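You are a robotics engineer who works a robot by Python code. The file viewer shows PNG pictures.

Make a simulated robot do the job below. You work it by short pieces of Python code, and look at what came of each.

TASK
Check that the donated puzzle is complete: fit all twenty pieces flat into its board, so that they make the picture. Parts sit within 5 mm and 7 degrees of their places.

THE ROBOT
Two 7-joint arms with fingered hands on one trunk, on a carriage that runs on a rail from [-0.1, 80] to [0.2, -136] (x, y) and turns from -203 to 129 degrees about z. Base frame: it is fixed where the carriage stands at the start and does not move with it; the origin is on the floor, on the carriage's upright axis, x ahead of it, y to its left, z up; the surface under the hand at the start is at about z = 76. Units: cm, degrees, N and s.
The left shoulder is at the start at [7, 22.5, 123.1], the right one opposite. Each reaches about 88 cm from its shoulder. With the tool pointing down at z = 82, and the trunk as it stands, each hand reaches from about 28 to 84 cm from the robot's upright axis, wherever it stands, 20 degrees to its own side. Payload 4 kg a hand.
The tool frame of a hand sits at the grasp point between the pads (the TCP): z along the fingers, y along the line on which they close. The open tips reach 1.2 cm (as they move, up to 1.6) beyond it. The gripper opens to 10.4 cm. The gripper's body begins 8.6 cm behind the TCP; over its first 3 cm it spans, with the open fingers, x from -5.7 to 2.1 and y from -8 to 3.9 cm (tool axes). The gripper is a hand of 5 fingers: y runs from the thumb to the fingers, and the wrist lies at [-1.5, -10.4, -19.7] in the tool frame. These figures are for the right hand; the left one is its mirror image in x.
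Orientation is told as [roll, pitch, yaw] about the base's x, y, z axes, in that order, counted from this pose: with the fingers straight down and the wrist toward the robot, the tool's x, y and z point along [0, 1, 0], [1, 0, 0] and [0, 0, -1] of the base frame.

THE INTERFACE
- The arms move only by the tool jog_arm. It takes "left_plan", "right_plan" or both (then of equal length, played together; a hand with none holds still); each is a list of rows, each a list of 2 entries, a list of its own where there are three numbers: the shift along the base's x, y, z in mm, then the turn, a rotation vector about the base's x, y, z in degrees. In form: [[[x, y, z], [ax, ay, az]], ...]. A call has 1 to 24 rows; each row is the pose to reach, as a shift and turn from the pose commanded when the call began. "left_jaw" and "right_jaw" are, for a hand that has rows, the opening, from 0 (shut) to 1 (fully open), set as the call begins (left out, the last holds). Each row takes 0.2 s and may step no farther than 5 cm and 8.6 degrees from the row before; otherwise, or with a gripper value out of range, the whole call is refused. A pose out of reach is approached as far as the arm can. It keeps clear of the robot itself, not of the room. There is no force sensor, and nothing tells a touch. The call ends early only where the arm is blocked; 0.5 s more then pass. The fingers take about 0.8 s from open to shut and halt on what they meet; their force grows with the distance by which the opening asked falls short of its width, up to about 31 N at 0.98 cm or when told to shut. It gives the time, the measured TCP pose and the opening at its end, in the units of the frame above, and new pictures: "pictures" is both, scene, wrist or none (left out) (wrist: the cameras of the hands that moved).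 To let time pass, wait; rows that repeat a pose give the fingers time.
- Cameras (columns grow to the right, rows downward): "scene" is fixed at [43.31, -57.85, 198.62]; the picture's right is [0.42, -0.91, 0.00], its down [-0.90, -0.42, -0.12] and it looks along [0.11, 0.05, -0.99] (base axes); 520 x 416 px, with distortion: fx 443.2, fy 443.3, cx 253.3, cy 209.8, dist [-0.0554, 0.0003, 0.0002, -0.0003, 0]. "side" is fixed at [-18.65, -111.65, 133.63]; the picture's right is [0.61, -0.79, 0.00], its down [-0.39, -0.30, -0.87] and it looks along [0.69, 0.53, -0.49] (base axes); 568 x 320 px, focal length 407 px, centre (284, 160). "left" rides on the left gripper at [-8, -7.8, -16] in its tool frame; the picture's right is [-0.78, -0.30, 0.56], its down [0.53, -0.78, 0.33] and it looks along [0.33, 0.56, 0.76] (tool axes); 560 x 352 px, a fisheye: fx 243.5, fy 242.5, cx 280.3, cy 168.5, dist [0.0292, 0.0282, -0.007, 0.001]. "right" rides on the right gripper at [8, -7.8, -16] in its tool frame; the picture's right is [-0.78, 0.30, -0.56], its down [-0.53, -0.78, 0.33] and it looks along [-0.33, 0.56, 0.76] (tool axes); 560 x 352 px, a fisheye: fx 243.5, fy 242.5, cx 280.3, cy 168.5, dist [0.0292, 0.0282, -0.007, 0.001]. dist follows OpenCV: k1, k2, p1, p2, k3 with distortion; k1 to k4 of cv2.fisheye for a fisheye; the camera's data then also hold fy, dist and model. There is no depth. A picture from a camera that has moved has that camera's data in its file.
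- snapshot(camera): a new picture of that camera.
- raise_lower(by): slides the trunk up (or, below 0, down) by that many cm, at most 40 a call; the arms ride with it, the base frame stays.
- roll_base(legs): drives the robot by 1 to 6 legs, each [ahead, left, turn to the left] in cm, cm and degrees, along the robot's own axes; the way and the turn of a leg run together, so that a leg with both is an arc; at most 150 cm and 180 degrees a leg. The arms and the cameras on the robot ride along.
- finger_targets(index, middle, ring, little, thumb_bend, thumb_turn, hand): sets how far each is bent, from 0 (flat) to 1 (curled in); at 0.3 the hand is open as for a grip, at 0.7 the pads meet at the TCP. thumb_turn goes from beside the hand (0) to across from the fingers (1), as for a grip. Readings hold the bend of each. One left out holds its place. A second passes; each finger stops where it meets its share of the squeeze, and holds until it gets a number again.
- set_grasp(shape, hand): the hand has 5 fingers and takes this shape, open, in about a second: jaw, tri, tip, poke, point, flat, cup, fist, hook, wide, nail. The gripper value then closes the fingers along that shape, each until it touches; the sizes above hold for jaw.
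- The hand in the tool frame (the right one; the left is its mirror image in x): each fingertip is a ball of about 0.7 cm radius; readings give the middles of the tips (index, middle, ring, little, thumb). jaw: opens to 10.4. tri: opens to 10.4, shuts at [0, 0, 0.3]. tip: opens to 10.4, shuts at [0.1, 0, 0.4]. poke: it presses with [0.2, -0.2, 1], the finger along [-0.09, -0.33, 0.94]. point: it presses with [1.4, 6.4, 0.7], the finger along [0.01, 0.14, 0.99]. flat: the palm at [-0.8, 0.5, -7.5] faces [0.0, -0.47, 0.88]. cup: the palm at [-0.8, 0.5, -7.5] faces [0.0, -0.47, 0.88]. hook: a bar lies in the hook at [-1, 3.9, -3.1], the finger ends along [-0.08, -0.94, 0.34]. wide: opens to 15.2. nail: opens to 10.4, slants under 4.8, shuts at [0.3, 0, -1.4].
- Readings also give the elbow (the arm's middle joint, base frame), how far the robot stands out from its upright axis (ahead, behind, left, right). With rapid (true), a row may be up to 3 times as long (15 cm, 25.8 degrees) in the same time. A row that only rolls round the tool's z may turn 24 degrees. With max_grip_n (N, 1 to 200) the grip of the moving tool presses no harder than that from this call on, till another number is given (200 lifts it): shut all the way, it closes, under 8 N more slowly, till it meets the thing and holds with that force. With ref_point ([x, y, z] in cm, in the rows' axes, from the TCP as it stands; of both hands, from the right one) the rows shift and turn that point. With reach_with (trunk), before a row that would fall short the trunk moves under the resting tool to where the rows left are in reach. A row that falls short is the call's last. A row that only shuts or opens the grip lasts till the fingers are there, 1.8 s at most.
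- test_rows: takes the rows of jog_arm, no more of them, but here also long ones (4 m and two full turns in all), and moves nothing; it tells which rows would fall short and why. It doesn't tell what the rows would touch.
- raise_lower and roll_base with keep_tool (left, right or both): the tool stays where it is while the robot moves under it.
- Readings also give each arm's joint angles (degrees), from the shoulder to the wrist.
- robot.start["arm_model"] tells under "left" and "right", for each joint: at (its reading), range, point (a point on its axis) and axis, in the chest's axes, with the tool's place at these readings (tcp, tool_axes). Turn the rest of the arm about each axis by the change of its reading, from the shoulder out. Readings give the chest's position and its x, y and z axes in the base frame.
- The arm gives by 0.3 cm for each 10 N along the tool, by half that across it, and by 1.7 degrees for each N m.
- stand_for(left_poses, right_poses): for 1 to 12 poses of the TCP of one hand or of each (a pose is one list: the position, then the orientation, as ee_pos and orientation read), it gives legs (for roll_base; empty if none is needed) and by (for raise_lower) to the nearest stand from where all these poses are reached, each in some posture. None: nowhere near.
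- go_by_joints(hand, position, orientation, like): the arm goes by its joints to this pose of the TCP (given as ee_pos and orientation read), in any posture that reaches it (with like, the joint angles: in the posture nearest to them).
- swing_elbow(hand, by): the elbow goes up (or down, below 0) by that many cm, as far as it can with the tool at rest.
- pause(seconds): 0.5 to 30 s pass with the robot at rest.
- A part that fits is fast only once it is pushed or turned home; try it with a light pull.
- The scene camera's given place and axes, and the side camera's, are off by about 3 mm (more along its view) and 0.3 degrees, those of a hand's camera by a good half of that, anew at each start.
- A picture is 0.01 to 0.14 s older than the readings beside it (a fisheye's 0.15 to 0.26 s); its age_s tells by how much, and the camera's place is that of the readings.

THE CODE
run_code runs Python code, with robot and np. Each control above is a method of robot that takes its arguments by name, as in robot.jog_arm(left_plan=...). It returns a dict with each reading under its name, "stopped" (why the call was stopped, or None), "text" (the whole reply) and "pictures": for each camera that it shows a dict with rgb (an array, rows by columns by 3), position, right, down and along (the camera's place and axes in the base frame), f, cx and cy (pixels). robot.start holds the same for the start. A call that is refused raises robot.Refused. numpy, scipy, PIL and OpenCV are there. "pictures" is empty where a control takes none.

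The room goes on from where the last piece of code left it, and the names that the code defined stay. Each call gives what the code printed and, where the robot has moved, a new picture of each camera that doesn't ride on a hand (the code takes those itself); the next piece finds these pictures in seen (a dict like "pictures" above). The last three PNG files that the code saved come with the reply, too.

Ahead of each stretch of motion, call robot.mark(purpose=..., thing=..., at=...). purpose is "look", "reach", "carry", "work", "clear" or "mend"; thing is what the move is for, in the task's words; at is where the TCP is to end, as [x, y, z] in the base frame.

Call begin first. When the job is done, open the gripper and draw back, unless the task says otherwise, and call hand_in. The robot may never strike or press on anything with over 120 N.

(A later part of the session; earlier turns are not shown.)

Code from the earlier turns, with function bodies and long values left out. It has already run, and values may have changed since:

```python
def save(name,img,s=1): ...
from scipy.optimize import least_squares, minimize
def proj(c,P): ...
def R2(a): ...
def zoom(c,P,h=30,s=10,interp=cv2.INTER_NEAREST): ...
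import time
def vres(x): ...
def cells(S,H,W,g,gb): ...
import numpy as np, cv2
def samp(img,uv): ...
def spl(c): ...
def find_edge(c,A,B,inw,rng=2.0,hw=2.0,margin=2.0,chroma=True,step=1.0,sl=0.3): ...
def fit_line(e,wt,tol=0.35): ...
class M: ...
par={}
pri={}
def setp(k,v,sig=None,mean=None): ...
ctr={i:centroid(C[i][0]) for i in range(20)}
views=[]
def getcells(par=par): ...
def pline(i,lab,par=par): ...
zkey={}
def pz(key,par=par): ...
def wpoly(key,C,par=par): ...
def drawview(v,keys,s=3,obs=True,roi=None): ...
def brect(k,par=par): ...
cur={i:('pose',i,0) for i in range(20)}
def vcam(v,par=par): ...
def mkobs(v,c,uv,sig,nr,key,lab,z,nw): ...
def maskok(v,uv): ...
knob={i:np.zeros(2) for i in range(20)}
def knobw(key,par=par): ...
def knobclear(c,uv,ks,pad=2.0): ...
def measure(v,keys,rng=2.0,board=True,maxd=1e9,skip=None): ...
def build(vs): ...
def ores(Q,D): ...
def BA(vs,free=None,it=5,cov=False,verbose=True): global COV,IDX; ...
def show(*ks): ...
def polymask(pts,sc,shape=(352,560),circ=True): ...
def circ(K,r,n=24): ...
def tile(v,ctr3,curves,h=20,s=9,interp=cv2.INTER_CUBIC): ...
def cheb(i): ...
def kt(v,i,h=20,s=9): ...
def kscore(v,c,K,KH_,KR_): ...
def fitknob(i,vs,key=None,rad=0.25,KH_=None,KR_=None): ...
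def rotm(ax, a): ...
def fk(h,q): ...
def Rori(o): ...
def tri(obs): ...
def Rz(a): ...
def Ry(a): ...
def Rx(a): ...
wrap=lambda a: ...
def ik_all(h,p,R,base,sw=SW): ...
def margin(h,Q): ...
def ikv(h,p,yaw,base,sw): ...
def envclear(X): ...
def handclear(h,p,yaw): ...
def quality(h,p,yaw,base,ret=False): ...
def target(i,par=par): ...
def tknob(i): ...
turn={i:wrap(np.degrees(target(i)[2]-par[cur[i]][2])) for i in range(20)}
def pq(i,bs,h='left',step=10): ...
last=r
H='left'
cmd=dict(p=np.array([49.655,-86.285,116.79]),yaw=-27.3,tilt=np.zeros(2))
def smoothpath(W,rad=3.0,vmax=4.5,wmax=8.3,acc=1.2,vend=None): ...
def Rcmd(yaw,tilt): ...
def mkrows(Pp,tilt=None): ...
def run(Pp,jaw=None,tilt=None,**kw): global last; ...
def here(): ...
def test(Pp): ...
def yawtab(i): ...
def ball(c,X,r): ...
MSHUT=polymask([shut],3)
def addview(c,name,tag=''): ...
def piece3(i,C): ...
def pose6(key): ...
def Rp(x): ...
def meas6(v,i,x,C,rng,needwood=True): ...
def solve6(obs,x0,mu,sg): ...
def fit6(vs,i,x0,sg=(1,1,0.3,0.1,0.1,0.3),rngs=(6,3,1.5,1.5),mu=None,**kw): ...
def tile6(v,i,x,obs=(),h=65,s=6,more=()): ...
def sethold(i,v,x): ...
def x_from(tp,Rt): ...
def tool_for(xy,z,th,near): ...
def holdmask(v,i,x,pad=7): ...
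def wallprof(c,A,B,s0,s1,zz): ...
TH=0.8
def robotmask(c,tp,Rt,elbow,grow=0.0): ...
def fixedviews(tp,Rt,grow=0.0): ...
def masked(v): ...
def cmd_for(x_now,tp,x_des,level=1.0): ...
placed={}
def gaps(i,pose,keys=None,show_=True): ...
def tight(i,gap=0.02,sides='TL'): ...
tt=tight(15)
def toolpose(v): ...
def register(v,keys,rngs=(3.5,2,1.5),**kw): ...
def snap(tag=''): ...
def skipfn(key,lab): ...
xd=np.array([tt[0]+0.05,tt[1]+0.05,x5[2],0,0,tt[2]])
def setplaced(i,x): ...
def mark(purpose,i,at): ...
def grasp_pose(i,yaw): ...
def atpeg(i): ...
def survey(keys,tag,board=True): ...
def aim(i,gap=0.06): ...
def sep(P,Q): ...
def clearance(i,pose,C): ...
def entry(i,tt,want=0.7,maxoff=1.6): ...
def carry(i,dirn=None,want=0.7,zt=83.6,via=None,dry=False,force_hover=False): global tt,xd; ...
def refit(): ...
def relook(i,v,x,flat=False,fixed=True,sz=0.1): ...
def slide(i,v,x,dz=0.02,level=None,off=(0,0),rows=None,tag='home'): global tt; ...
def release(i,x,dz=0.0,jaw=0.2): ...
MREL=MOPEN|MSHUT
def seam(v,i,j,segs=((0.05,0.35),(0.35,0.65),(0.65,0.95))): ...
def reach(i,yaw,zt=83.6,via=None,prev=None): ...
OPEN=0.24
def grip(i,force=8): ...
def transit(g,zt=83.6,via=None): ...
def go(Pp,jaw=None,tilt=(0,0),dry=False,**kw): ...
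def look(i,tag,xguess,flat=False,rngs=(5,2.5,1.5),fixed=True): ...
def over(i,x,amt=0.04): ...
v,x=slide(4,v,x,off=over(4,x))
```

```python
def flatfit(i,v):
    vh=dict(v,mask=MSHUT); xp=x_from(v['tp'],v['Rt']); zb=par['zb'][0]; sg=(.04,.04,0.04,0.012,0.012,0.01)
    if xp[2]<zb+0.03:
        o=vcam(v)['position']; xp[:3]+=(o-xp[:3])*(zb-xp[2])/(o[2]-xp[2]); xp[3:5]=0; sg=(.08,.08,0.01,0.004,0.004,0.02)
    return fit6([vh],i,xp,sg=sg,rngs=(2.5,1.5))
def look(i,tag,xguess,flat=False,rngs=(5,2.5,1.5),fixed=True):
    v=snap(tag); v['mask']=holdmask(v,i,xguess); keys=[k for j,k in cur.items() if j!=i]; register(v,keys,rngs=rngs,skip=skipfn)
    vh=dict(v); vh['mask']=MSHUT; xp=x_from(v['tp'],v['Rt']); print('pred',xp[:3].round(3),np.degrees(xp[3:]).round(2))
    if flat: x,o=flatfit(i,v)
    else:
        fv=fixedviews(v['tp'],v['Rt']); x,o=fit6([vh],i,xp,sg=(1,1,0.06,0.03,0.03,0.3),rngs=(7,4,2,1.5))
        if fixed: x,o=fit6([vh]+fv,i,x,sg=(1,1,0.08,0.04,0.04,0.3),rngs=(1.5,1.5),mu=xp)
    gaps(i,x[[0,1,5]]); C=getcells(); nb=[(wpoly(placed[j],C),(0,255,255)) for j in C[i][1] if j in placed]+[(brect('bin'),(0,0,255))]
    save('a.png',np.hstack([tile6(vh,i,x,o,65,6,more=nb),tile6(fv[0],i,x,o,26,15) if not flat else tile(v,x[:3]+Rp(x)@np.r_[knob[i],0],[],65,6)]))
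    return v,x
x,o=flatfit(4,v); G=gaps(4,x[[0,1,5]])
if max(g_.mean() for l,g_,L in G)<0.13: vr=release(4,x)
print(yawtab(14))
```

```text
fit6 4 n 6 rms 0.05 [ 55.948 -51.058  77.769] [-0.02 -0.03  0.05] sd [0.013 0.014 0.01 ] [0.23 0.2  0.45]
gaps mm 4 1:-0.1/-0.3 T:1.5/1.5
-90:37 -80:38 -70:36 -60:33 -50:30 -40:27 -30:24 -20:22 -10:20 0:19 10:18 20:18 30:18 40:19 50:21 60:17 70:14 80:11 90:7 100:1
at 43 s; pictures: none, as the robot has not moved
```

```python
def nudge(i,v,x,d,dyaw=0.0):
    sethold(i,v,x); run(np.array([here()+[*d,dyaw]])); return look(i,'nudge %d'%i,x+[d[0],d[1],0,0,0,0],flat=True)
v,x=nudge(4,v,x,[0.12,-0.02,0.08]); G=gaps(4,x[[0,1,5]],show_=False)
if max(g_.mean() for l,g_,L in G)<0.13: vr=release(4,x)
```

```text
peg foot in tool [-0.137  0.222  1.477]
t=43.5 rows=1 pos [56.3, -50.71, 79.29] err [-0.04 -0.08 -0.13] ori [1.0, -1.0, -163.9] dyaw -0.08 w 0.46 q [61, 38, -80, 63, 109, -87, -118] elb [47.0, -26.0, 110.0] cz 122.95
reg 29 nudge 4 n 76 res 0.10 tool-cmd [-0.068 -0.117 -0.092] [-0.16  0.01  0.01] | read-cmd [-0.04 -0.08 -0.13] [-0.17  0.1  -0.07] sd [0.008 0.01  0.005]
pred [ 56.015 -51.034  77.852] [-0.02 -0.06 -0.02]
fit6 4 n 6 rms 0.06 [ 55.999 -51.055  77.836] [-0.39 -0.8  -0.17] sd [0.013 0.015 0.035] [0.63 0.43 0.38]
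gaps mm 4 1:-0.4/-0.4 T:0.9/1.1
t=44.8 rows=1 pos [56.32, -50.68, 79.31] err [-0.02 -0.05 -0.11] ori [1.0, -0.9, -163.9] dyaw -0.08 w 2.17 q [61, 38, -80, 63, 109, -87, -118] elb [47.0, -26.0, 110.0] cz 122.95
[[-0.94, 1.66, 0.39], [1.0, 1.74, 0.39], [0.04, -1.84, 0.35]]
reg 30 released 4 n 76 res 0.09 tool-cmd [-0.042 -0.09  -0.071] [-0.14 -0.01  0.02] | read-cmd [-0.02 -0.05 -0.11] [-0.14  0.   -0.07] sd [0.008 0.01  0.005]
shift on release mm [-0.2  0.1] 0.06 deg
gaps mm 4 1:-0.3/-0.4 T:1.2/1.3
at 45 s; pictures: scene, side, a.png, b.png
```

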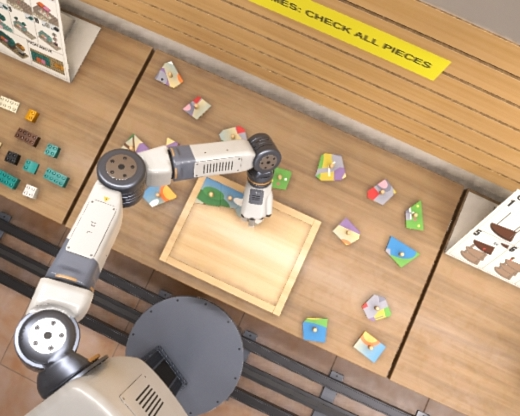

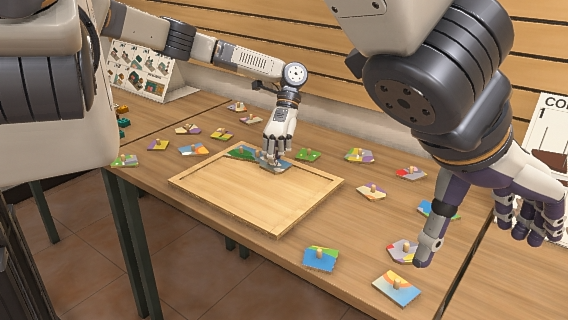

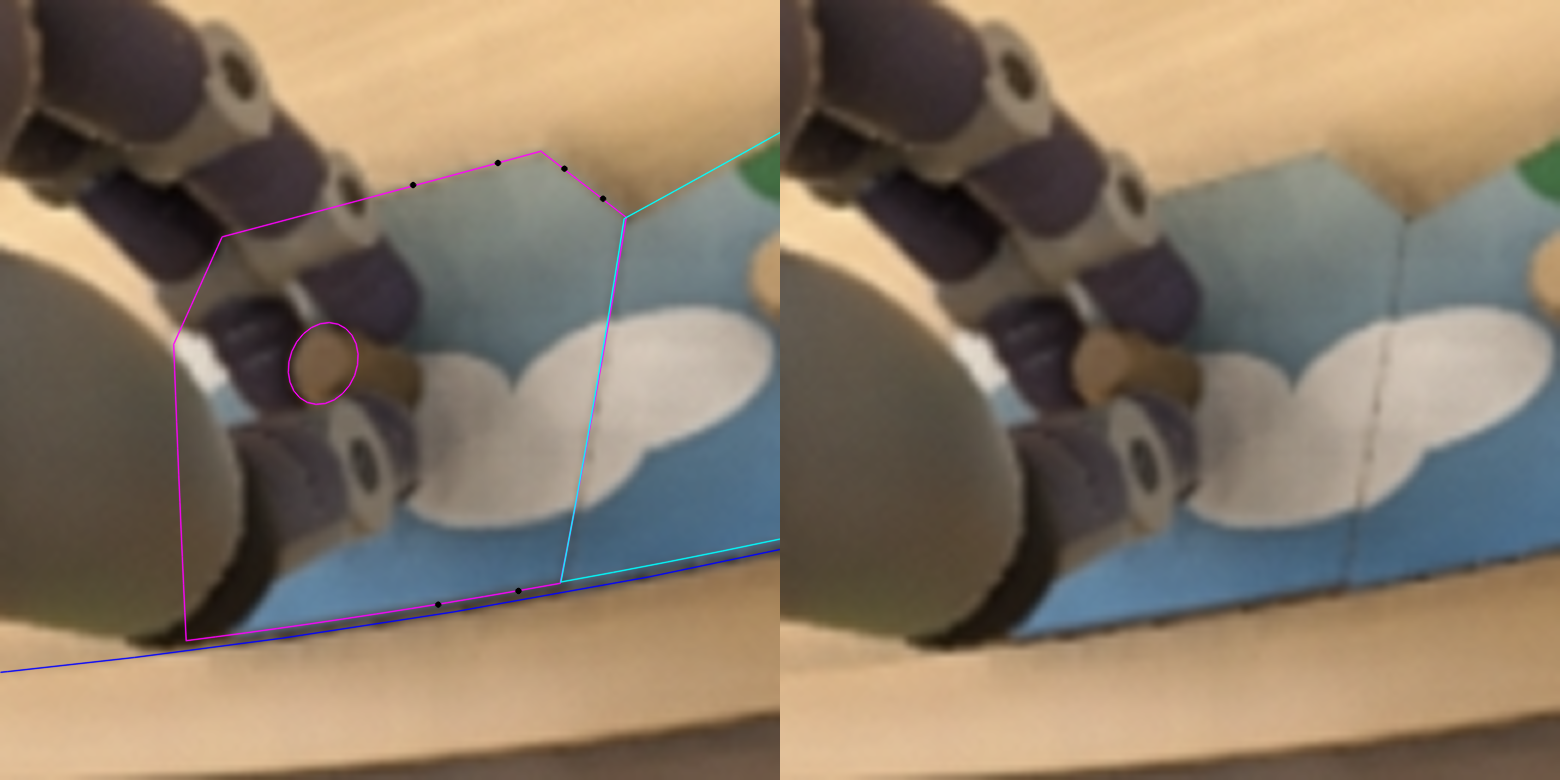

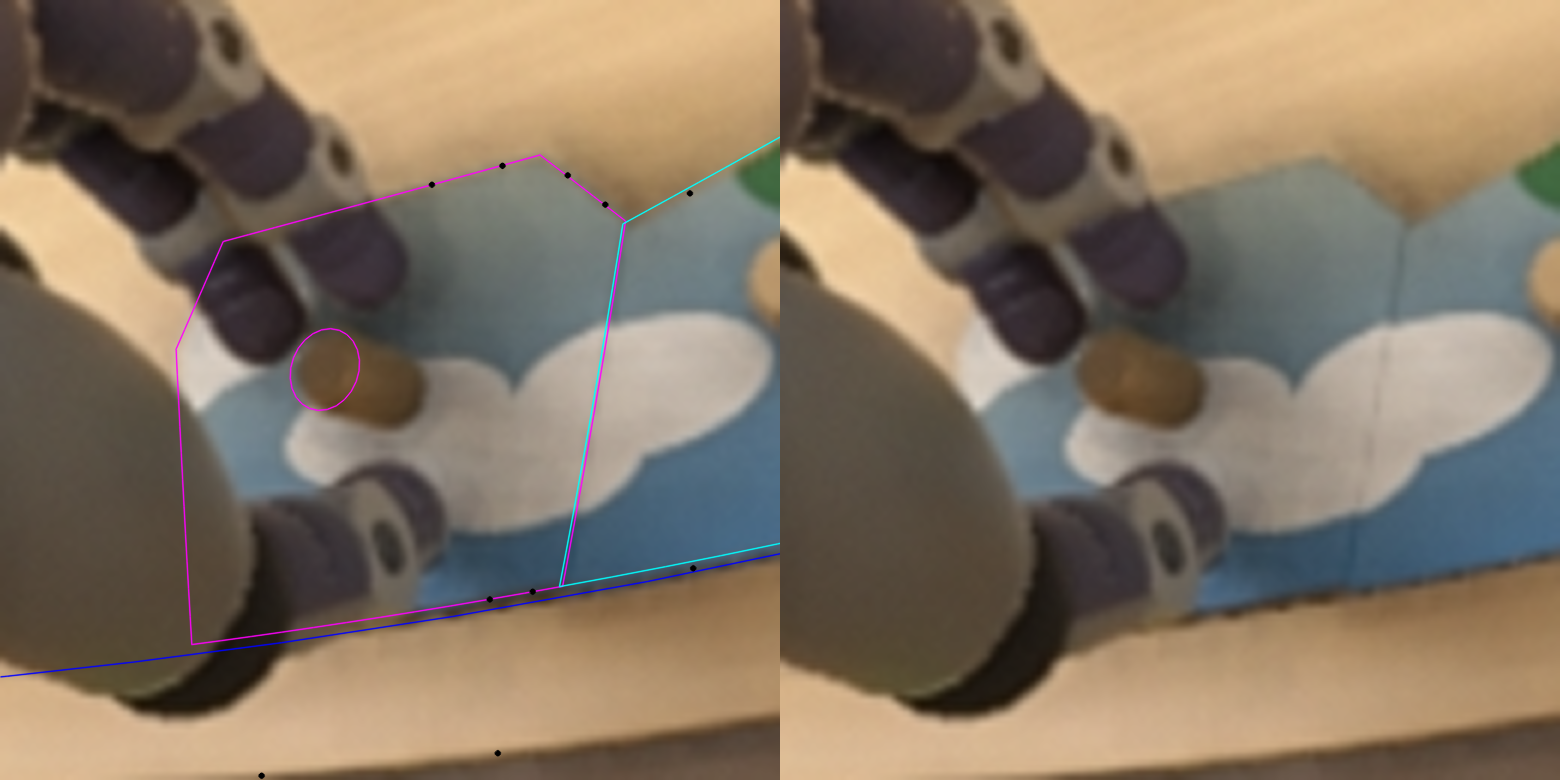

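```python
def renew(j,sig=0.05):
    key=('pose',j,cur[j][2]+1); setp(key,par[cur[j]].copy(),np.array([sig,sig,sig/6])); zkey[key]='zb'; cur[j]=key; placed[j]=key
def drop(i):
    for w in views:
        if w['tag'] in('home %d'%i,'nudge %d'%i): w['obs']=[]
def settle(i,v):
    nb=[j for j in getcells()[i][1] if j in placed and j!=i]; old={j:par[cur[j]].copy() for j in nb}
    for j in nb: renew(j)
    fr=[('view',v['id']),cur[i]]+[cur[j] for j in nb]
    for rng in(2.5,1.5): measure(v,list(cur.values()),rng=rng,skip=skipfn); BA([v],free=lambda k:k in fr,verbose=False)
    print('neighbours moved mm',{j:((par[cur[j]]-old[j])*[10,10,57.3]).round(1).tolist() for j in nb}); drop(i); return nb
def release(i,x,dz=0.0,jaw=0.2):
    mark('clear',i,cmd['p']+[0,0,dz])
    r=run(np.array([here()+[0,0,dz,0]]),jaw=jaw,max_grip_n=20)
    setplaced(i,x); pri[cur[i]]=(pri[cur[i]][0],np.array([.08,.08,.015]))
    v=snap('released %d'%i); v['mask']=MREL; register(v,[k for j,k in cur.items() if j!=i],rngs=(4,2,1.5),skip=skipfn); settle(i,v)
    print('shift on release mm',((par[cur[i]][:2]-x[:2])*10).round(1),'%.2f deg'%np.degrees(par[cur[i]][2]-x[5])); gaps(i,par[cur[i]]); C=getcells()
    save('b.png',np.hstack([tile6(v,i,pose6(cur[i]),[dict(o,v=v['id']) for o in v['obs']],65,6,more=[(wpoly(placed[j],C),(0,255,255)) for j in C[i][1] if j in placed]+[(brect('bin'),(0,0,255))]),tile(v,knobw(cur[i]),[],65,6)]))
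    assert r['left_gripper_width']>1.5
    return v
settle(4,vr); gaps(4,par[cur[4]]); gaps(1,par[cur[1]])
def status():
    s=''
    for j in placed: d=par[placed[j]]-target(j); s+='%d:(%.1f,%.1f,%.1f) '%(j,d[0]*10,d[1]*10,np.degrees(d[2]))
    print('off nominal mm/deg',s)
def reach(i,yaw,zt=83.6,via=None,prev=None):
    g=grasp_pose(i,yaw); mark('reach',i,g); go(transit(g,zt,via),jaw=OPEN)
    v,k=atpeg(i)
    if prev is not None:
        survey([cur[j] for j in placed if j==prev or j in getcells()[prev][1]],'after %d'%prev); refit(); gaps(prev,par[cur[prev]]); status()
        register(v,list(cur.values()),rngs=(1.5,),skip=skipfn); k=(knobw(cur[i])-v['tp'])@v['Rt']; print('peg foot in tool',k.round(2))
    return v,k
GOFF=np.array([-0.1,0.08]); GZ=1.62; bias=np.array([0.02,-0.14,0.0])
va,kt_=reach(14,-80,prev=4)
```

```text
neighbours moved mm {1: [0.8, 0.5, 0.1]}
gaps mm 4 1:0.4/0.4 T:1.1/1.3
gaps mm 1 T:0.1/0.3 4:0.4/0.4 15:0.3/0.3
rows 15 clear 15.8 max turn 8.2 every row is in reach
t=48.2 rows=15 pos [48.72, -25.8, 78.66] err [-0.16 -0.28  0.27] ori [0.0, -0.1, -80.1] dyaw -0.10 w 2.53 q [36, 92, -86, 104, 142, -22, -93] elb [33.0, -2.0, 123.0] cz 123.15
reg 31 around 14 n 114 res 0.20 tool-cmd [-0.151 -0.255  0.131] [-0.09  0.06  0.1 ] | read-cmd [-0.16 -0.28  0.27] [-0.1  -0.02 -0.1 ] sd [0.01  0.007 0.005]
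peg shift [0.1  0.13] peg foot in tool [ 0.211 -0.117  1.75 ] tips [[-0.98, 1.96, 0.44], [0.9, 1.95, 0.39], [-0.01, -1.98, 0.23]]
board moved? [0.007 0.018] 0.001 deg sd [0.0096 0.0099 0.0007]
N 1878 robust chi 0.55 le27:72/0.07px le30:82/0.08px le31:114/0.11px si32:12/0.09px sc33:12/0.20px
zt 76.751 zr 77.540 zb 77.760 g 0.050 HW [23.909 31.926] bin [24.091 32.138] cam [ 0.0076 -0.063  -0.4461 -0.0006 -0.0027 -0.0011]
gaps mm 4 1:0.4/0.1 T:1.2/1.0
off nominal mm/deg 15:(0.1,0.5,-0.1) 1:(0.7,1.5,-0.1) 4:(-0.2,2.6,0.2) 
reg 31 around 14 n 116 res 0.11 tool-cmd [-0.153 -0.234  0.142] [-0.1   0.09  0.08] | read-cmd [-0.16 -0.28  0.27] [-0.1  -0.02 -0.1 ] sd [0.009 0.007 0.004]
peg foot in tool [ 0.19 -0.08  1.78]
at 48 s; pictures: scene, side, a.png
```

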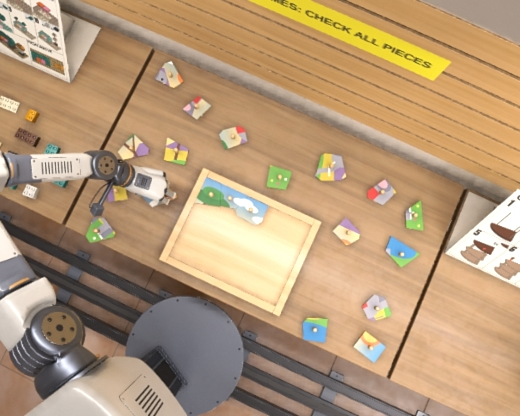

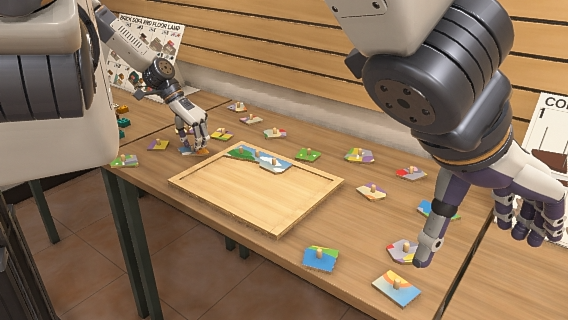

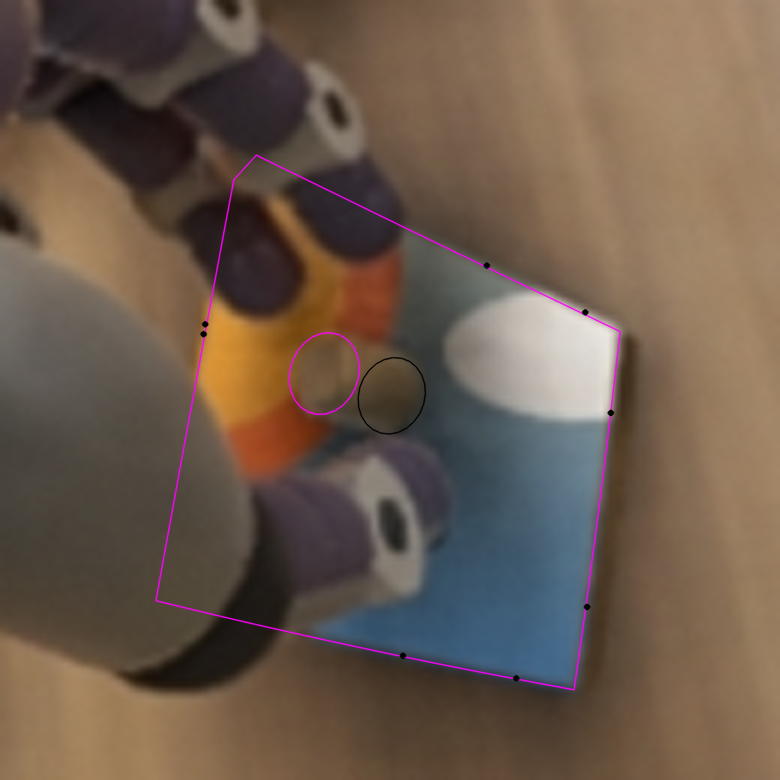

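```python
def aim(i,gap=0.06):
    t=target(i); t0=t+[0.02+0.12*(9-ctr[i][0])/18,0.04+0.15*(13-ctr[i][1])/26,0]
    def f(p):
        r=[]
        for l,g_,L in gaps(i,p,show_=False):
            for a in g_:
                if isinstance(l,str): r.append(min(a-0.04,0)*5+(max(a-0.04,0)*0.5 if l in'TL' else 0))
                else: r.append((a-gap)*(2.5 if a<gap else 0.4)*min(1,L/3+0.1))
        return np.r_[r,(p[:2]-t0[:2])*1.2,(p[2]-t0[2])*10]
    p=least_squares(f,t0).x; print('aim',i,'offset from nominal mm',((p-t)[:2]*10).round(1),'%.2f deg'%np.degrees(p[2]-t[2])); return p
def grip(i,v=None,k=None,force=8,nhold=2):
    d=np.zeros(3)
    if k is not None:
        e=k-np.r_[GOFF,GZ]
        if np.hypot(e[0],e[1])>0.2 or abs(e[2])>0.13: d=v['Rt']@e; print('correct',d.round(2))
    Pp=np.array([here()+[*d,0]]*(nhold if d.any() else 1))
    r=run(Pp,jaw=0.0,max_grip_n=force); print(np.array(r['left_fingertips'])[[0,1,4]].tolist(),r['left_bend'])
    v=snap('grip %d'%i); x0=pose6(cur[i]); v['mask']=holdmask(v,i,x0); register(v,[k for j,k in cur.items() if j!=i],rngs=(6,3,1.5),skip=skipfn)
    vh=dict(v,mask=MSHUT); x,o=fit6([vh],i,x0,sg=(1,1,0.05,0.02,0.02,0.3)); print('moved by',(x-x0)[:3].round(2),np.degrees(x-x0)[3:].round(1)); sethold(i,v,x); v['obs']=[]
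    save('b.png',tile6(vh,i,x,o,65,6)); 
    assert r['left_gripper_width']<0.9 and len(o)>=4
    return v,x
vg,xg=grip(14,va,kt_,force=10,nhold=5); carry(14,dry=True,want=1.0)
```

```text
correct [ 0.26  0.21 -0.16]
t=49.7 rows=5 pos [49.12, -25.68, 78.39] err [-0.02 -0.37  0.16] ori [0.0, -0.2, -80.1] dyaw -0.10 w 0.6 q [36, 92, -86, 104, 143, -22, -94] elb [33.0, -2.0, 122.0] cz 123.15
[[-0.92, 0.96, 0.46], [0.84, 0.62, 0.29], [0.09, -1.3, 0.24]] [0.68, 0.7, 0.95, 0.96, 0.66, 1.0]
reg 34 grip 14 n 110 res 0.14 tool-cmd [-0.055 -0.288  0.147] [-0.09  0.    0.02] | read-cmd [-0.02 -0.37  0.16] [-0.2  -0.03 -0.1 ] sd [0.01  0.007 0.004]
fit6 14 n 6 rms 0.06 [ 49.403 -25.037  76.748] [ 0.05  0.22 67.59] sd [0.016 0.012 0.041] [0.73 0.83 0.23]
moved by [-0.01  0.12 -0.  ] [0.1 0.2 0.4]
peg foot in tool [-0.175 -0.107  1.626]
aim 14 offset from nominal mm [0.3 1.8] 0.02 deg
gaps mm 14 T:0.6/0.6 4:1.7/1.9
entry offset [-0.95 -0.95] clearance 1.02
low [  54.54  -59.41   79.59 -147.54]
rows 13 clear 18.4 max turn 8.3 every row is in reach
at 50 s; pictures: scene, side, b.png
```

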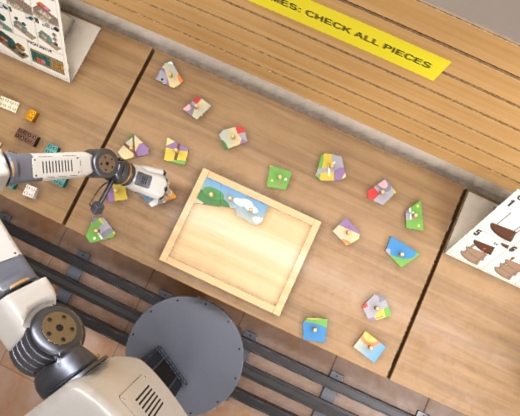

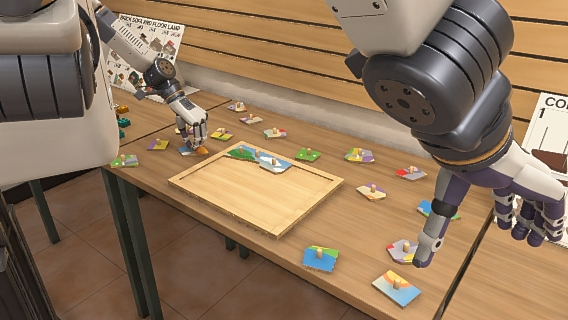

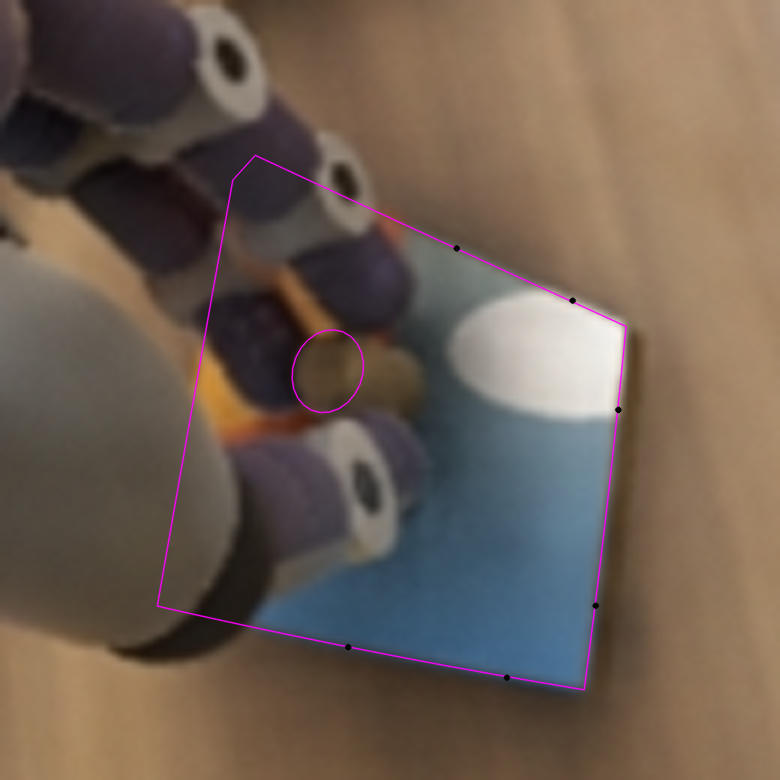

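```python
def carry(i,dirn=None,want=1.0,zt=83.6,via=None,dry=False,force_hover=False,maxoff=1.8):
    global tt,xd
    tt=aim(i); gaps(i,tt); off,cl=entry(i,tt,want,maxoff); low=cl>=0.8 and not force_hover
    z=par['zb'][0]+(0.25 if low else TH+0.45); xd=np.array([*(tt[:2]+off),z,0,0,tt[2]])
    g=tool_for(xd[:2],z,tt[2],cmd['yaw']+(turn[i] if dirn is None else dirn)); g[:3]-=bias; print('low' if low else 'hover',g.round(2))
    if not dry: mark('carry',i,tool_for(tt[:2],par['zb'][0],tt[2],g[3]))
    nh=2 if last[H+'_gripper_width']>0.5 else 0
    Pp=transit(g,zt,via,24-nh); go(np.vstack([here()]*nh+[Pp]),dry=dry)
def transit(g,zt=83.6,via=None,nmax=24):
    h0=here(); W=[h0,[h0[0],h0[1],zt,h0[3]]]+([] if via is None else list(via))+[[g[0],g[1],zt,g[3]],g]
    for wm,acc in((8.3,1.2),(8.5,1.4),(9.3,1.4),(10,1.4),(11,1.4),(12,1.4)):
        Pp=smoothpath(W,wmax=wm,acc=acc)
        if len(Pp)<=nmax: break
    return Pp
carry(14); print(np.array(last['left_fingertips'])[[0,1,4]].tolist()); v,x=look(14,'entry 14',xd)
```

```text
aim 14 offset from nominal mm [0.3 1.8] 0.02 deg
gaps mm 14 T:0.6/0.6 4:1.7/1.9
entry offset [-0.95 -0.95] clearance 1.02
low [  54.54  -59.41   79.64 -147.54]
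rows 15 clear 18.4 max turn 8.3 every row is in reach
t=53.2 rows=15 pos [54.61, -59.72, 79.68] err [ 0.07 -0.31  0.04] ori [-0.1, -0.1, -147.5] dyaw 0.04 w 0.21 q [61, 31, -79, 63, 108, -76, -97] elb [47.0, -30.0, 109.0] cz 123.01
[[-0.97, 1.06, 0.48], [0.88, 0.2, 0.12], [0.06, -0.71, 0.18]]
reg 35 entry 14 n 74 res 0.10 tool-cmd [ 0.136 -0.228  0.124] [ 0.18  0.19 -0.02] | read-cmd [ 0.07 -0.31  0.04] [0.03 0.14 0.04] sd [0.009 0.011 0.007]
pred [ 55.309 -59.708  78.132] [0.43 0.14 0.  ]
fit6 14 n 6 rms 0.96 [ 55.147 -60.232  78.117] [-0.16  0.16 -4.43] sd [0.037 0.046 0.056] [1.47 1.48 1.  ]
fit6 14 n 14 rms 0.36 [ 54.833 -60.183  77.879] [ -0.97  -1.02 -14.14] sd [0.012 0.023 0.029] [0.81 0.64 0.3 ]
gaps mm 14 T:5.4/23.0 4:13.5/25.5
at 53 s; pictures: scene, side, a.png
```

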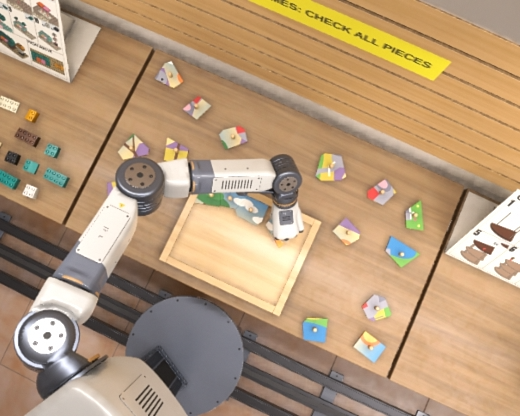

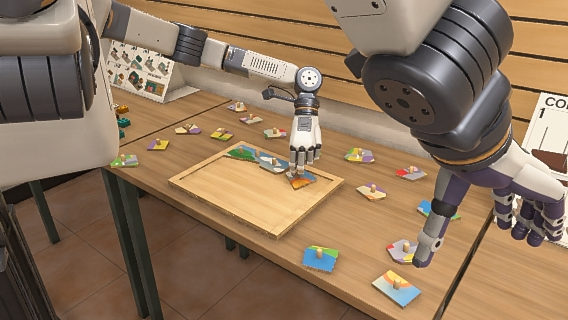

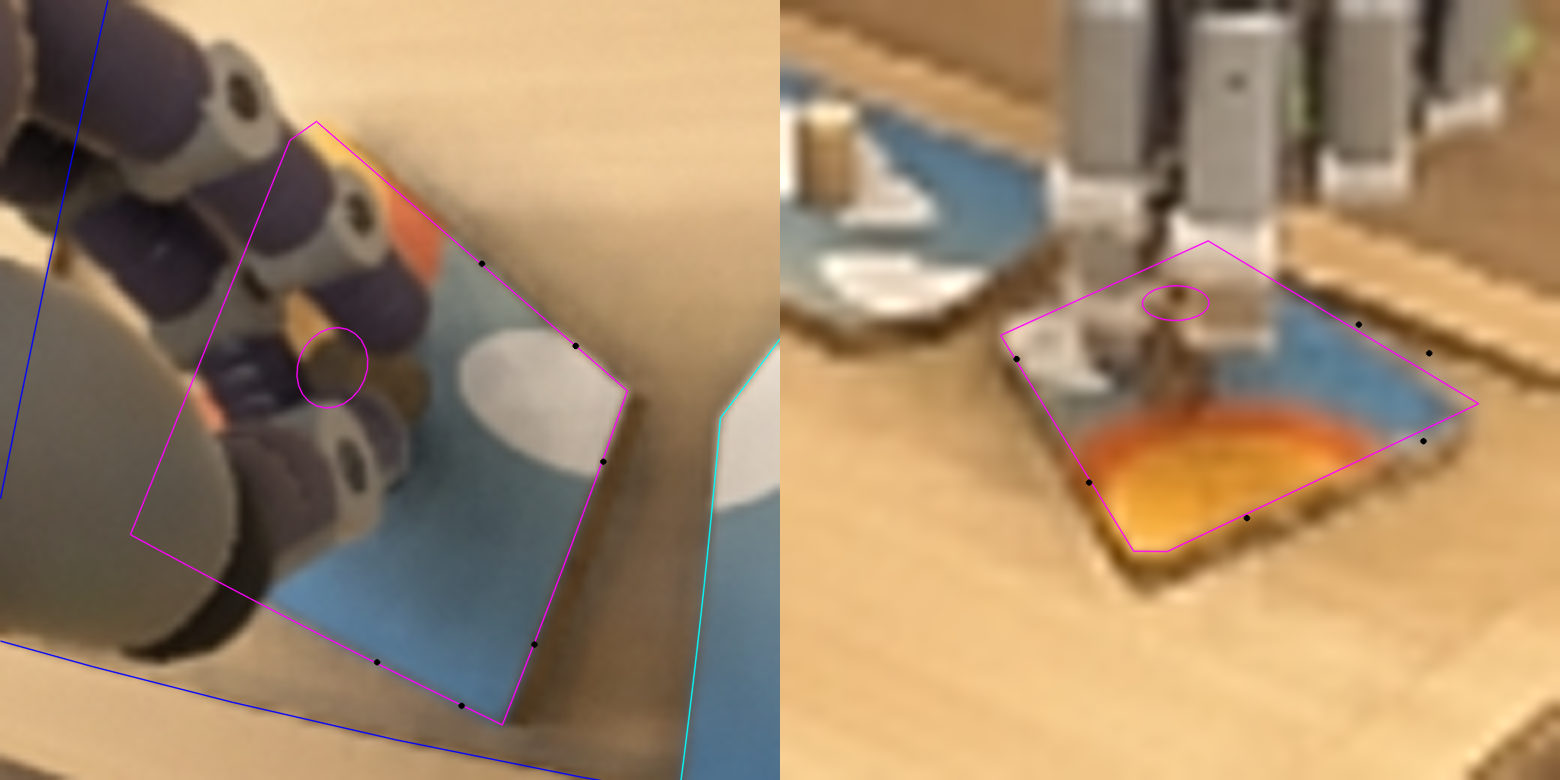

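```python
def edgescore(v,i,x,C):
    c=vcam(v); R=Rp(x); Pw=piece3(i,C)@R.T+x[:3]; n=len(Pw); X=[];N=[]
    for k,lab in enumerate(C[i][1]):
        A,B=Pw[k],Pw[(k+1)%n]; m=int(np.linalg.norm(B-A)/0.25)
        if m: X.append(A+(B-A)*((np.arange(m)+.5)/m)[:,None]); N.append(np.tile(R@np.r_[pline(i,lab)[0],0],(m,1)))
    X=np.vstack(X); N=np.vstack(N); p=proj(c,np.stack([X-N*0.13,X+N*0.13])); ok=maskok(v,p[0])
    q=np.round(p).astype(int); I=c['rgb'][np.clip(q[...,1],0,351),np.clip(q[...,0],0,559)].astype(float); w=I[1]/np.linalg.norm(I[1],axis=1,keepdims=True); d=I[0]-I[1]; dl=(d*w).sum(1,keepdims=True)
    con=np.sqrt(((d-dl*w)**2).sum(1)+0.09*dl[:,0]**2); wood=(I[1][:,0]>=I[1][:,1])&(I[1][:,1]>=I[1][:,2]+4)
    return (np.minimum(con,35)*wood*ok).sum()
def coarse(v,i,xp):
    C=getcells(); best=None; K=xp[:2]+R2(xp[5])@knob[i]
    for a in np.radians(np.arange(-20,20.1,2.5)):
        for dx in np.arange(-0.6,0.61,0.15):
            for dy in np.arange(-0.6,0.61,0.15):
                x=xp.copy(); x[5]+=a; x[:2]=K+[dx,dy]-R2(x[5])@knob[i]; s_=edgescore(v,i,x,C)*(1-0.1*np.hypot(dx,dy))
                if best is None or s_>best[0]: best=(s_,x)
    return best[1]
def inhand(i,v,fixed=True):
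    vh=dict(v,mask=MSHUT); xp=x_from(v['tp'],v['Rt']); fv=fixedviews(v['tp'],v['Rt']); x=coarse(vh,i,xp)
    x,o=fit6([vh],i,x,sg=(1,1,0.08,0.04,0.04,0.5),rngs=(3,2,1.5),mu=xp)
    if fixed: x,o=fit6([vh]+fv,i,x,sg=(1,1,0.1,0.05,0.05,0.5),rngs=(1.5,1.2,1.2),mu=xp)
    gaps(i,x[[0,1,5]]); C=getcells(); nb=[(wpoly(placed[j],C),(0,255,255)) for j in C[i][1] if j in placed]+[(brect('bin'),(0,0,255))]
    print('peg foot in tool',((x[:3]+Rp(x)@np.r_[knob[i],0]-v['tp'])@v['Rt']).round(2),'lowest edge above floor %.2f'%((piece3(i,C)@Rp(x).T+x[:3])[:,2].min()-par['zb'][0]))
    save('a.png',np.hstack([tile6(vh,i,x,o,65,6,more=nb),tile6(fv[0],i,x,o,26,15)])); return x
t0=time.time(); x=inhand(14,v); print(time.time()-t0)
```

```text
fit6 14 n 6 rms 0.06 [ 54.776 -60.106  78.089] [ -1.18   3.47 -16.16] sd [0.01  0.025 0.072] [1.16 0.88 0.28]
fit6 14 n 14 rms 0.20 [ 54.787 -60.125  77.931] [  0.52   2.33 -15.95] sd [0.01  0.024 0.029] [0.71 0.51 0.22]
gaps mm 14 T:4.9/24.7 4:12.7/26.2
peg foot in tool [-0.19  0.38  1.81] lowest edge above floor 0.03
5.129748106002808
at 53 s; pictures: a.png
```

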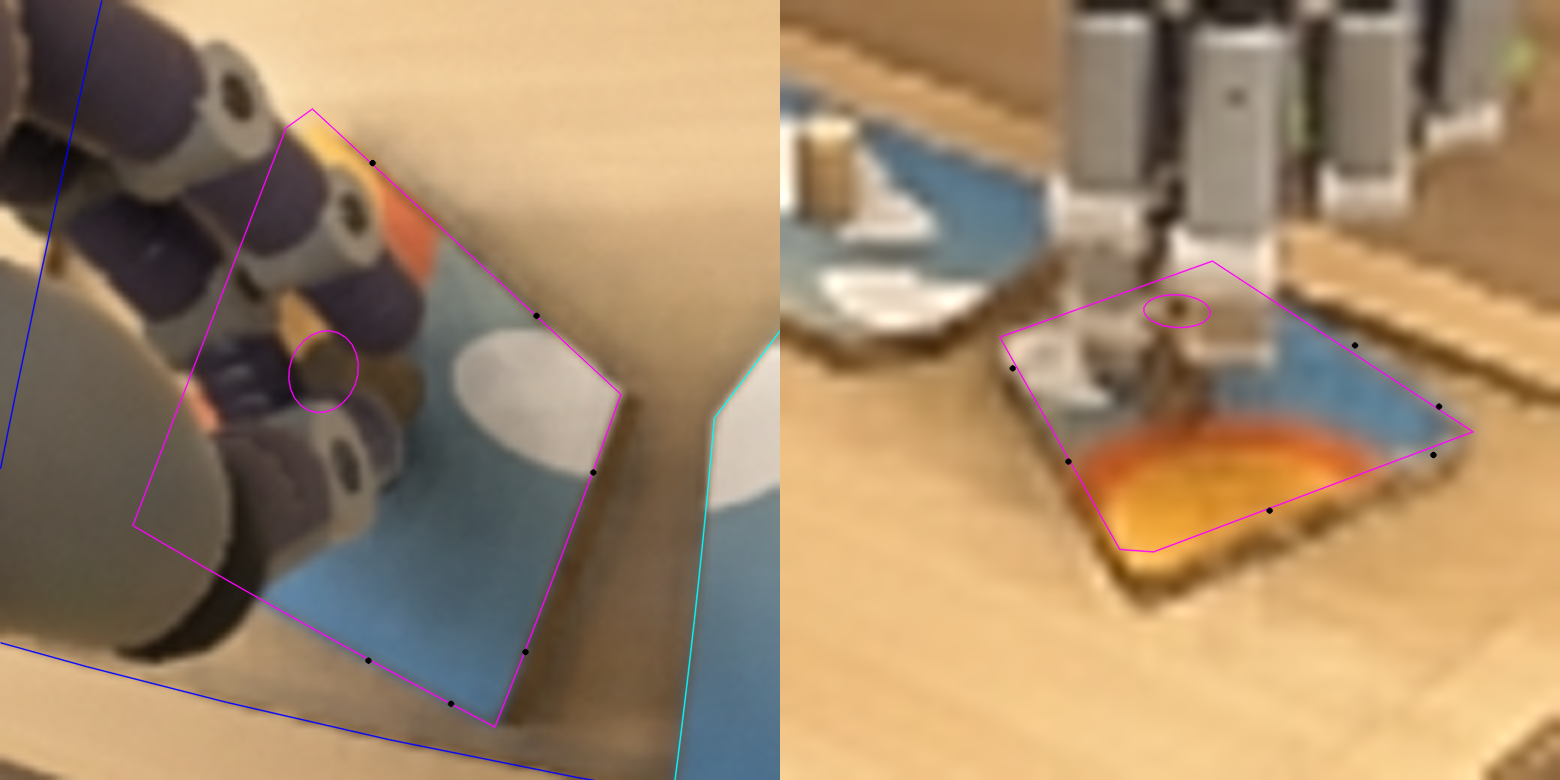

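```python
def look(i,tag,xguess,flat=False,rngs=(5,2.5,1.5),fixed=True):
    v=snap(tag); v['mask']=holdmask(v,i,xguess,pad=7 if flat else 14); keys=[k for j,k in cur.items() if j!=i]; register(v,keys,rngs=rngs,skip=skipfn)
    vh=dict(v); vh['mask']=MSHUT; xp=x_from(v['tp'],v['Rt']); print('pred',xp[:3].round(3),np.degrees(xp[3:]).round(2))
    if not flat: return v,inhand(i,v,fixed)
    x,o=flatfit(i,v); gaps(i,x[[0,1,5]]); C=getcells(); nb=[(wpoly(placed[j],C),(0,255,255)) for j in C[i][1] if j in placed]+[(brect('bin'),(0,0,255))]
    save('a.png',np.hstack([tile6(vh,i,x,o,65,6,more=nb),tile(v,x[:3]+Rp(x)@np.r_[knob[i],0],[],65,6)]))
    return v,x
def slide(i,v,x,dz=0.04,level=None,off=(0,0),rows=None,tag='home',flat=True):
    global tt
    tt=aim(i); xd=np.array([tt[0]+off[0],tt[1]+off[1],par['zb'][0]+dz,0,0,tt[2]])
    if level is None: level=0.7 if np.degrees(np.hypot(x[3],x[4]))>1.6 else 0
    g,tl=cmd_for(x,v['tp'],xd,level=level); print('step',(g-here()).round(2),'tilt',tl.round(1))
    h0=here(); n=rows or (4 if abs(g[3]-h0[3])>14 else 2 if np.linalg.norm((g-h0)[:3])<0.6 and abs(g[3]-h0[3])<8 else 3); s={1:[1],2:[.6,1],3:[.35,.8,1],4:[.22,.55,.85,1]}[n]
    sethold(i,v,x); run(np.array([h0+(g-h0)*a for a in s]),tilt=tl); print(np.array(last['left_fingertips'])[[0,1,4]].tolist())
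    return look(i,'%s %d'%(tag,i),xd,flat=flat)
v,x=slide(14,v,x,dz=0.1,off=(-0.25,-0.15),tag='near',flat=False)
```

```text
aim 14 offset from nominal mm [0.3 1.8] 0.02 deg
step [ 0.93  1.25 -0.08 15.97] tilt [ 0.3 -1.7]
peg foot in tool [-0.186  0.38   1.805]
t=54.5 rows=4 pos [55.59, -58.35, 79.79] err [ 0.12 -0.19  0.23] ori [1.6, 1.3, -131.5] dyaw 0.07 w 0.01 q [59, 38, -79, 72, 106, -64, -83] elb [47.0, -25.0, 109.0] cz 123.19
[[-1.04, 0.92, 0.56], [1.01, 0.13, 0.18], [0.13, -0.57, 0.24]]
reg 36 near 14 n 84 res 0.08 tool-cmd [-0.002 -0.188  0.179] [-0.14 -0.27 -0.03] | read-cmd [ 0.12 -0.19  0.23] [-0.39 -0.37  0.04] sd [0.008 0.008 0.006]
pred [ 55.78  -58.789  77.92 ] [-0.11  0.2   0.02]
fit6 14 n 6 rms 0.13 [ 55.69  -58.845  77.923] [ 1.1   2.74 -4.44] sd [0.014 0.029 0.075] [1.06 0.73 0.32]
fit6 14 n 14 rms 0.19 [ 55.701 -58.936  77.809] [-1.49  1.67 -4.89] sd [0.008 0.017 0.024] [0.6  0.42 0.23]
gaps mm 14 T:2.0/8.1 4:3.0/7.2
peg foot in tool [-0.16  0.49  1.91] lowest edge above floor -0.14
at 54 s; pictures: scene, side, a.png
```

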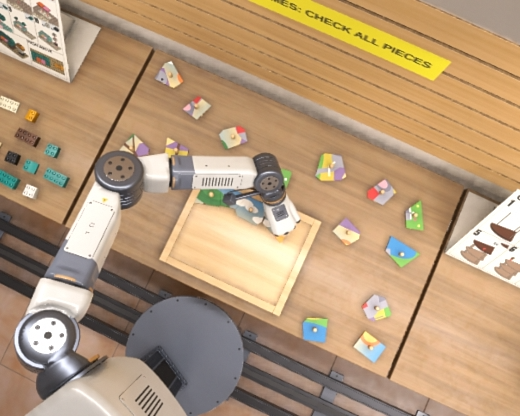

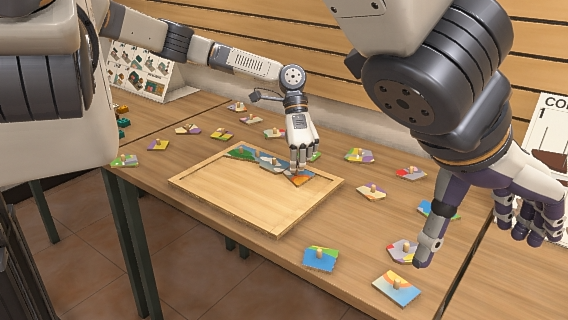

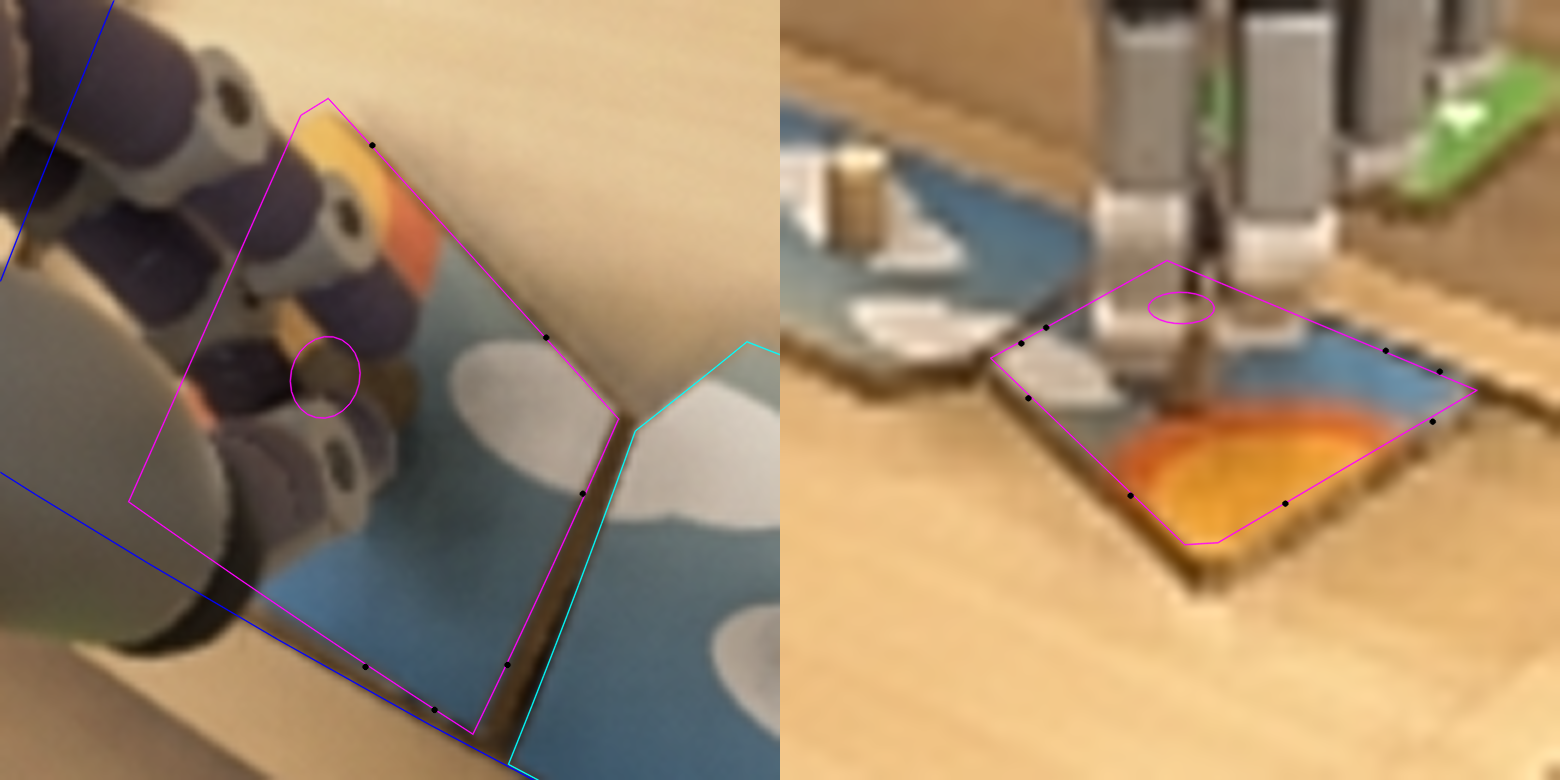

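```python
vh=dict(v,mask=MSHUT); xf=x.copy(); xf[2]=par['zb'][0]; xf[3:5]=0
xf,of=fit6([vh],14,xf,sg=(1,1,0.005,0.002,0.002,0.5),rngs=(2,1.5)); gaps(14,xf[[0,1,5]])
im=tile(v,xf[:3],[],50,8); im2=tile6(vh,14,xf,of,50,8)
g_=lambda im:(255*(im/255.)**0.6).astype(np.uint8)
save('a.png',np.hstack([g_(im),g_(im2)]))
C=getcells(); Pw=piece3(14,C)@Rp(xf).T+xf[:3]; k=C[14][1].index(0); c=vcam(v)
e=find_edge(c,Pw[k],Pw[(k+1)%len(Pw)],-Rp(xf)@np.r_[pline(14,0)[0],0],rng=3,hw=2,margin=2.5)
print(e['off'].round(1)[::3],e['con'].round()[::3])
for j in(5,20,40,60):
    t=np.arange(-5,5.1,1.0); print(j,samp(spl(c),e['p'][j]+e['nr'][j]*t[:,None]).round().astype(int).tolist())
```

```text
fit6 14 n 6 rms 0.40 [ 55.745 -58.946  77.76 ] [ 0.01  0.01 -3.33] sd [0.011 0.008 0.005] [0.11 0.11 0.26]
gaps mm 14 T:2.5/6.7 4:3.4/6.4
[ 0.6  1.   1.2  1.2  1.2  1.1  0.8  1.   1.   1.1 -2.1 -0.4 -0.4 -0.3 -0.4 -0.3 -0.2 -0.8 -0.1  0.   0.1  0. ] [46. 49. 48. 47. 48. 52. 56. 54. 56. 42. 15. 35. 39. 36. 36. 33. 34. 52. 50. 46. 47. 50.]
5 [[232, 185, 98], [235, 185, 95], [234, 182, 93], [233, 180, 92], [221, 170, 87], [196, 149, 79], [190, 149, 94], [208, 174, 130], [210, 178, 138], [209, 177, 138], [213, 181, 140]]
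20 [[214, 135, 77], [211, 124, 71], [213, 119, 72], [211, 117, 73], [199, 115, 71], [176, 109, 68], [163, 117, 77], [175, 141, 105], [181, 152, 117], [179, 151, 115], [186, 158, 121]]
40 [[116, 119, 110], [121, 124, 113], [121, 124, 113], [122, 122, 110], [126, 122, 105], [121, 108, 86], [124, 103, 74], [147, 120, 86], [158, 130, 94], [160, 132, 96], [167, 138, 102]]
60 [[173, 160, 143], [174, 161, 145], [175, 161, 145], [177, 162, 147], [178, 162, 145], [159, 138, 117], [128, 105, 79], [124, 101, 74], [131, 109, 82], [131, 109, 83], [132, 111, 84]]
at 54 s; pictures: a.png
```

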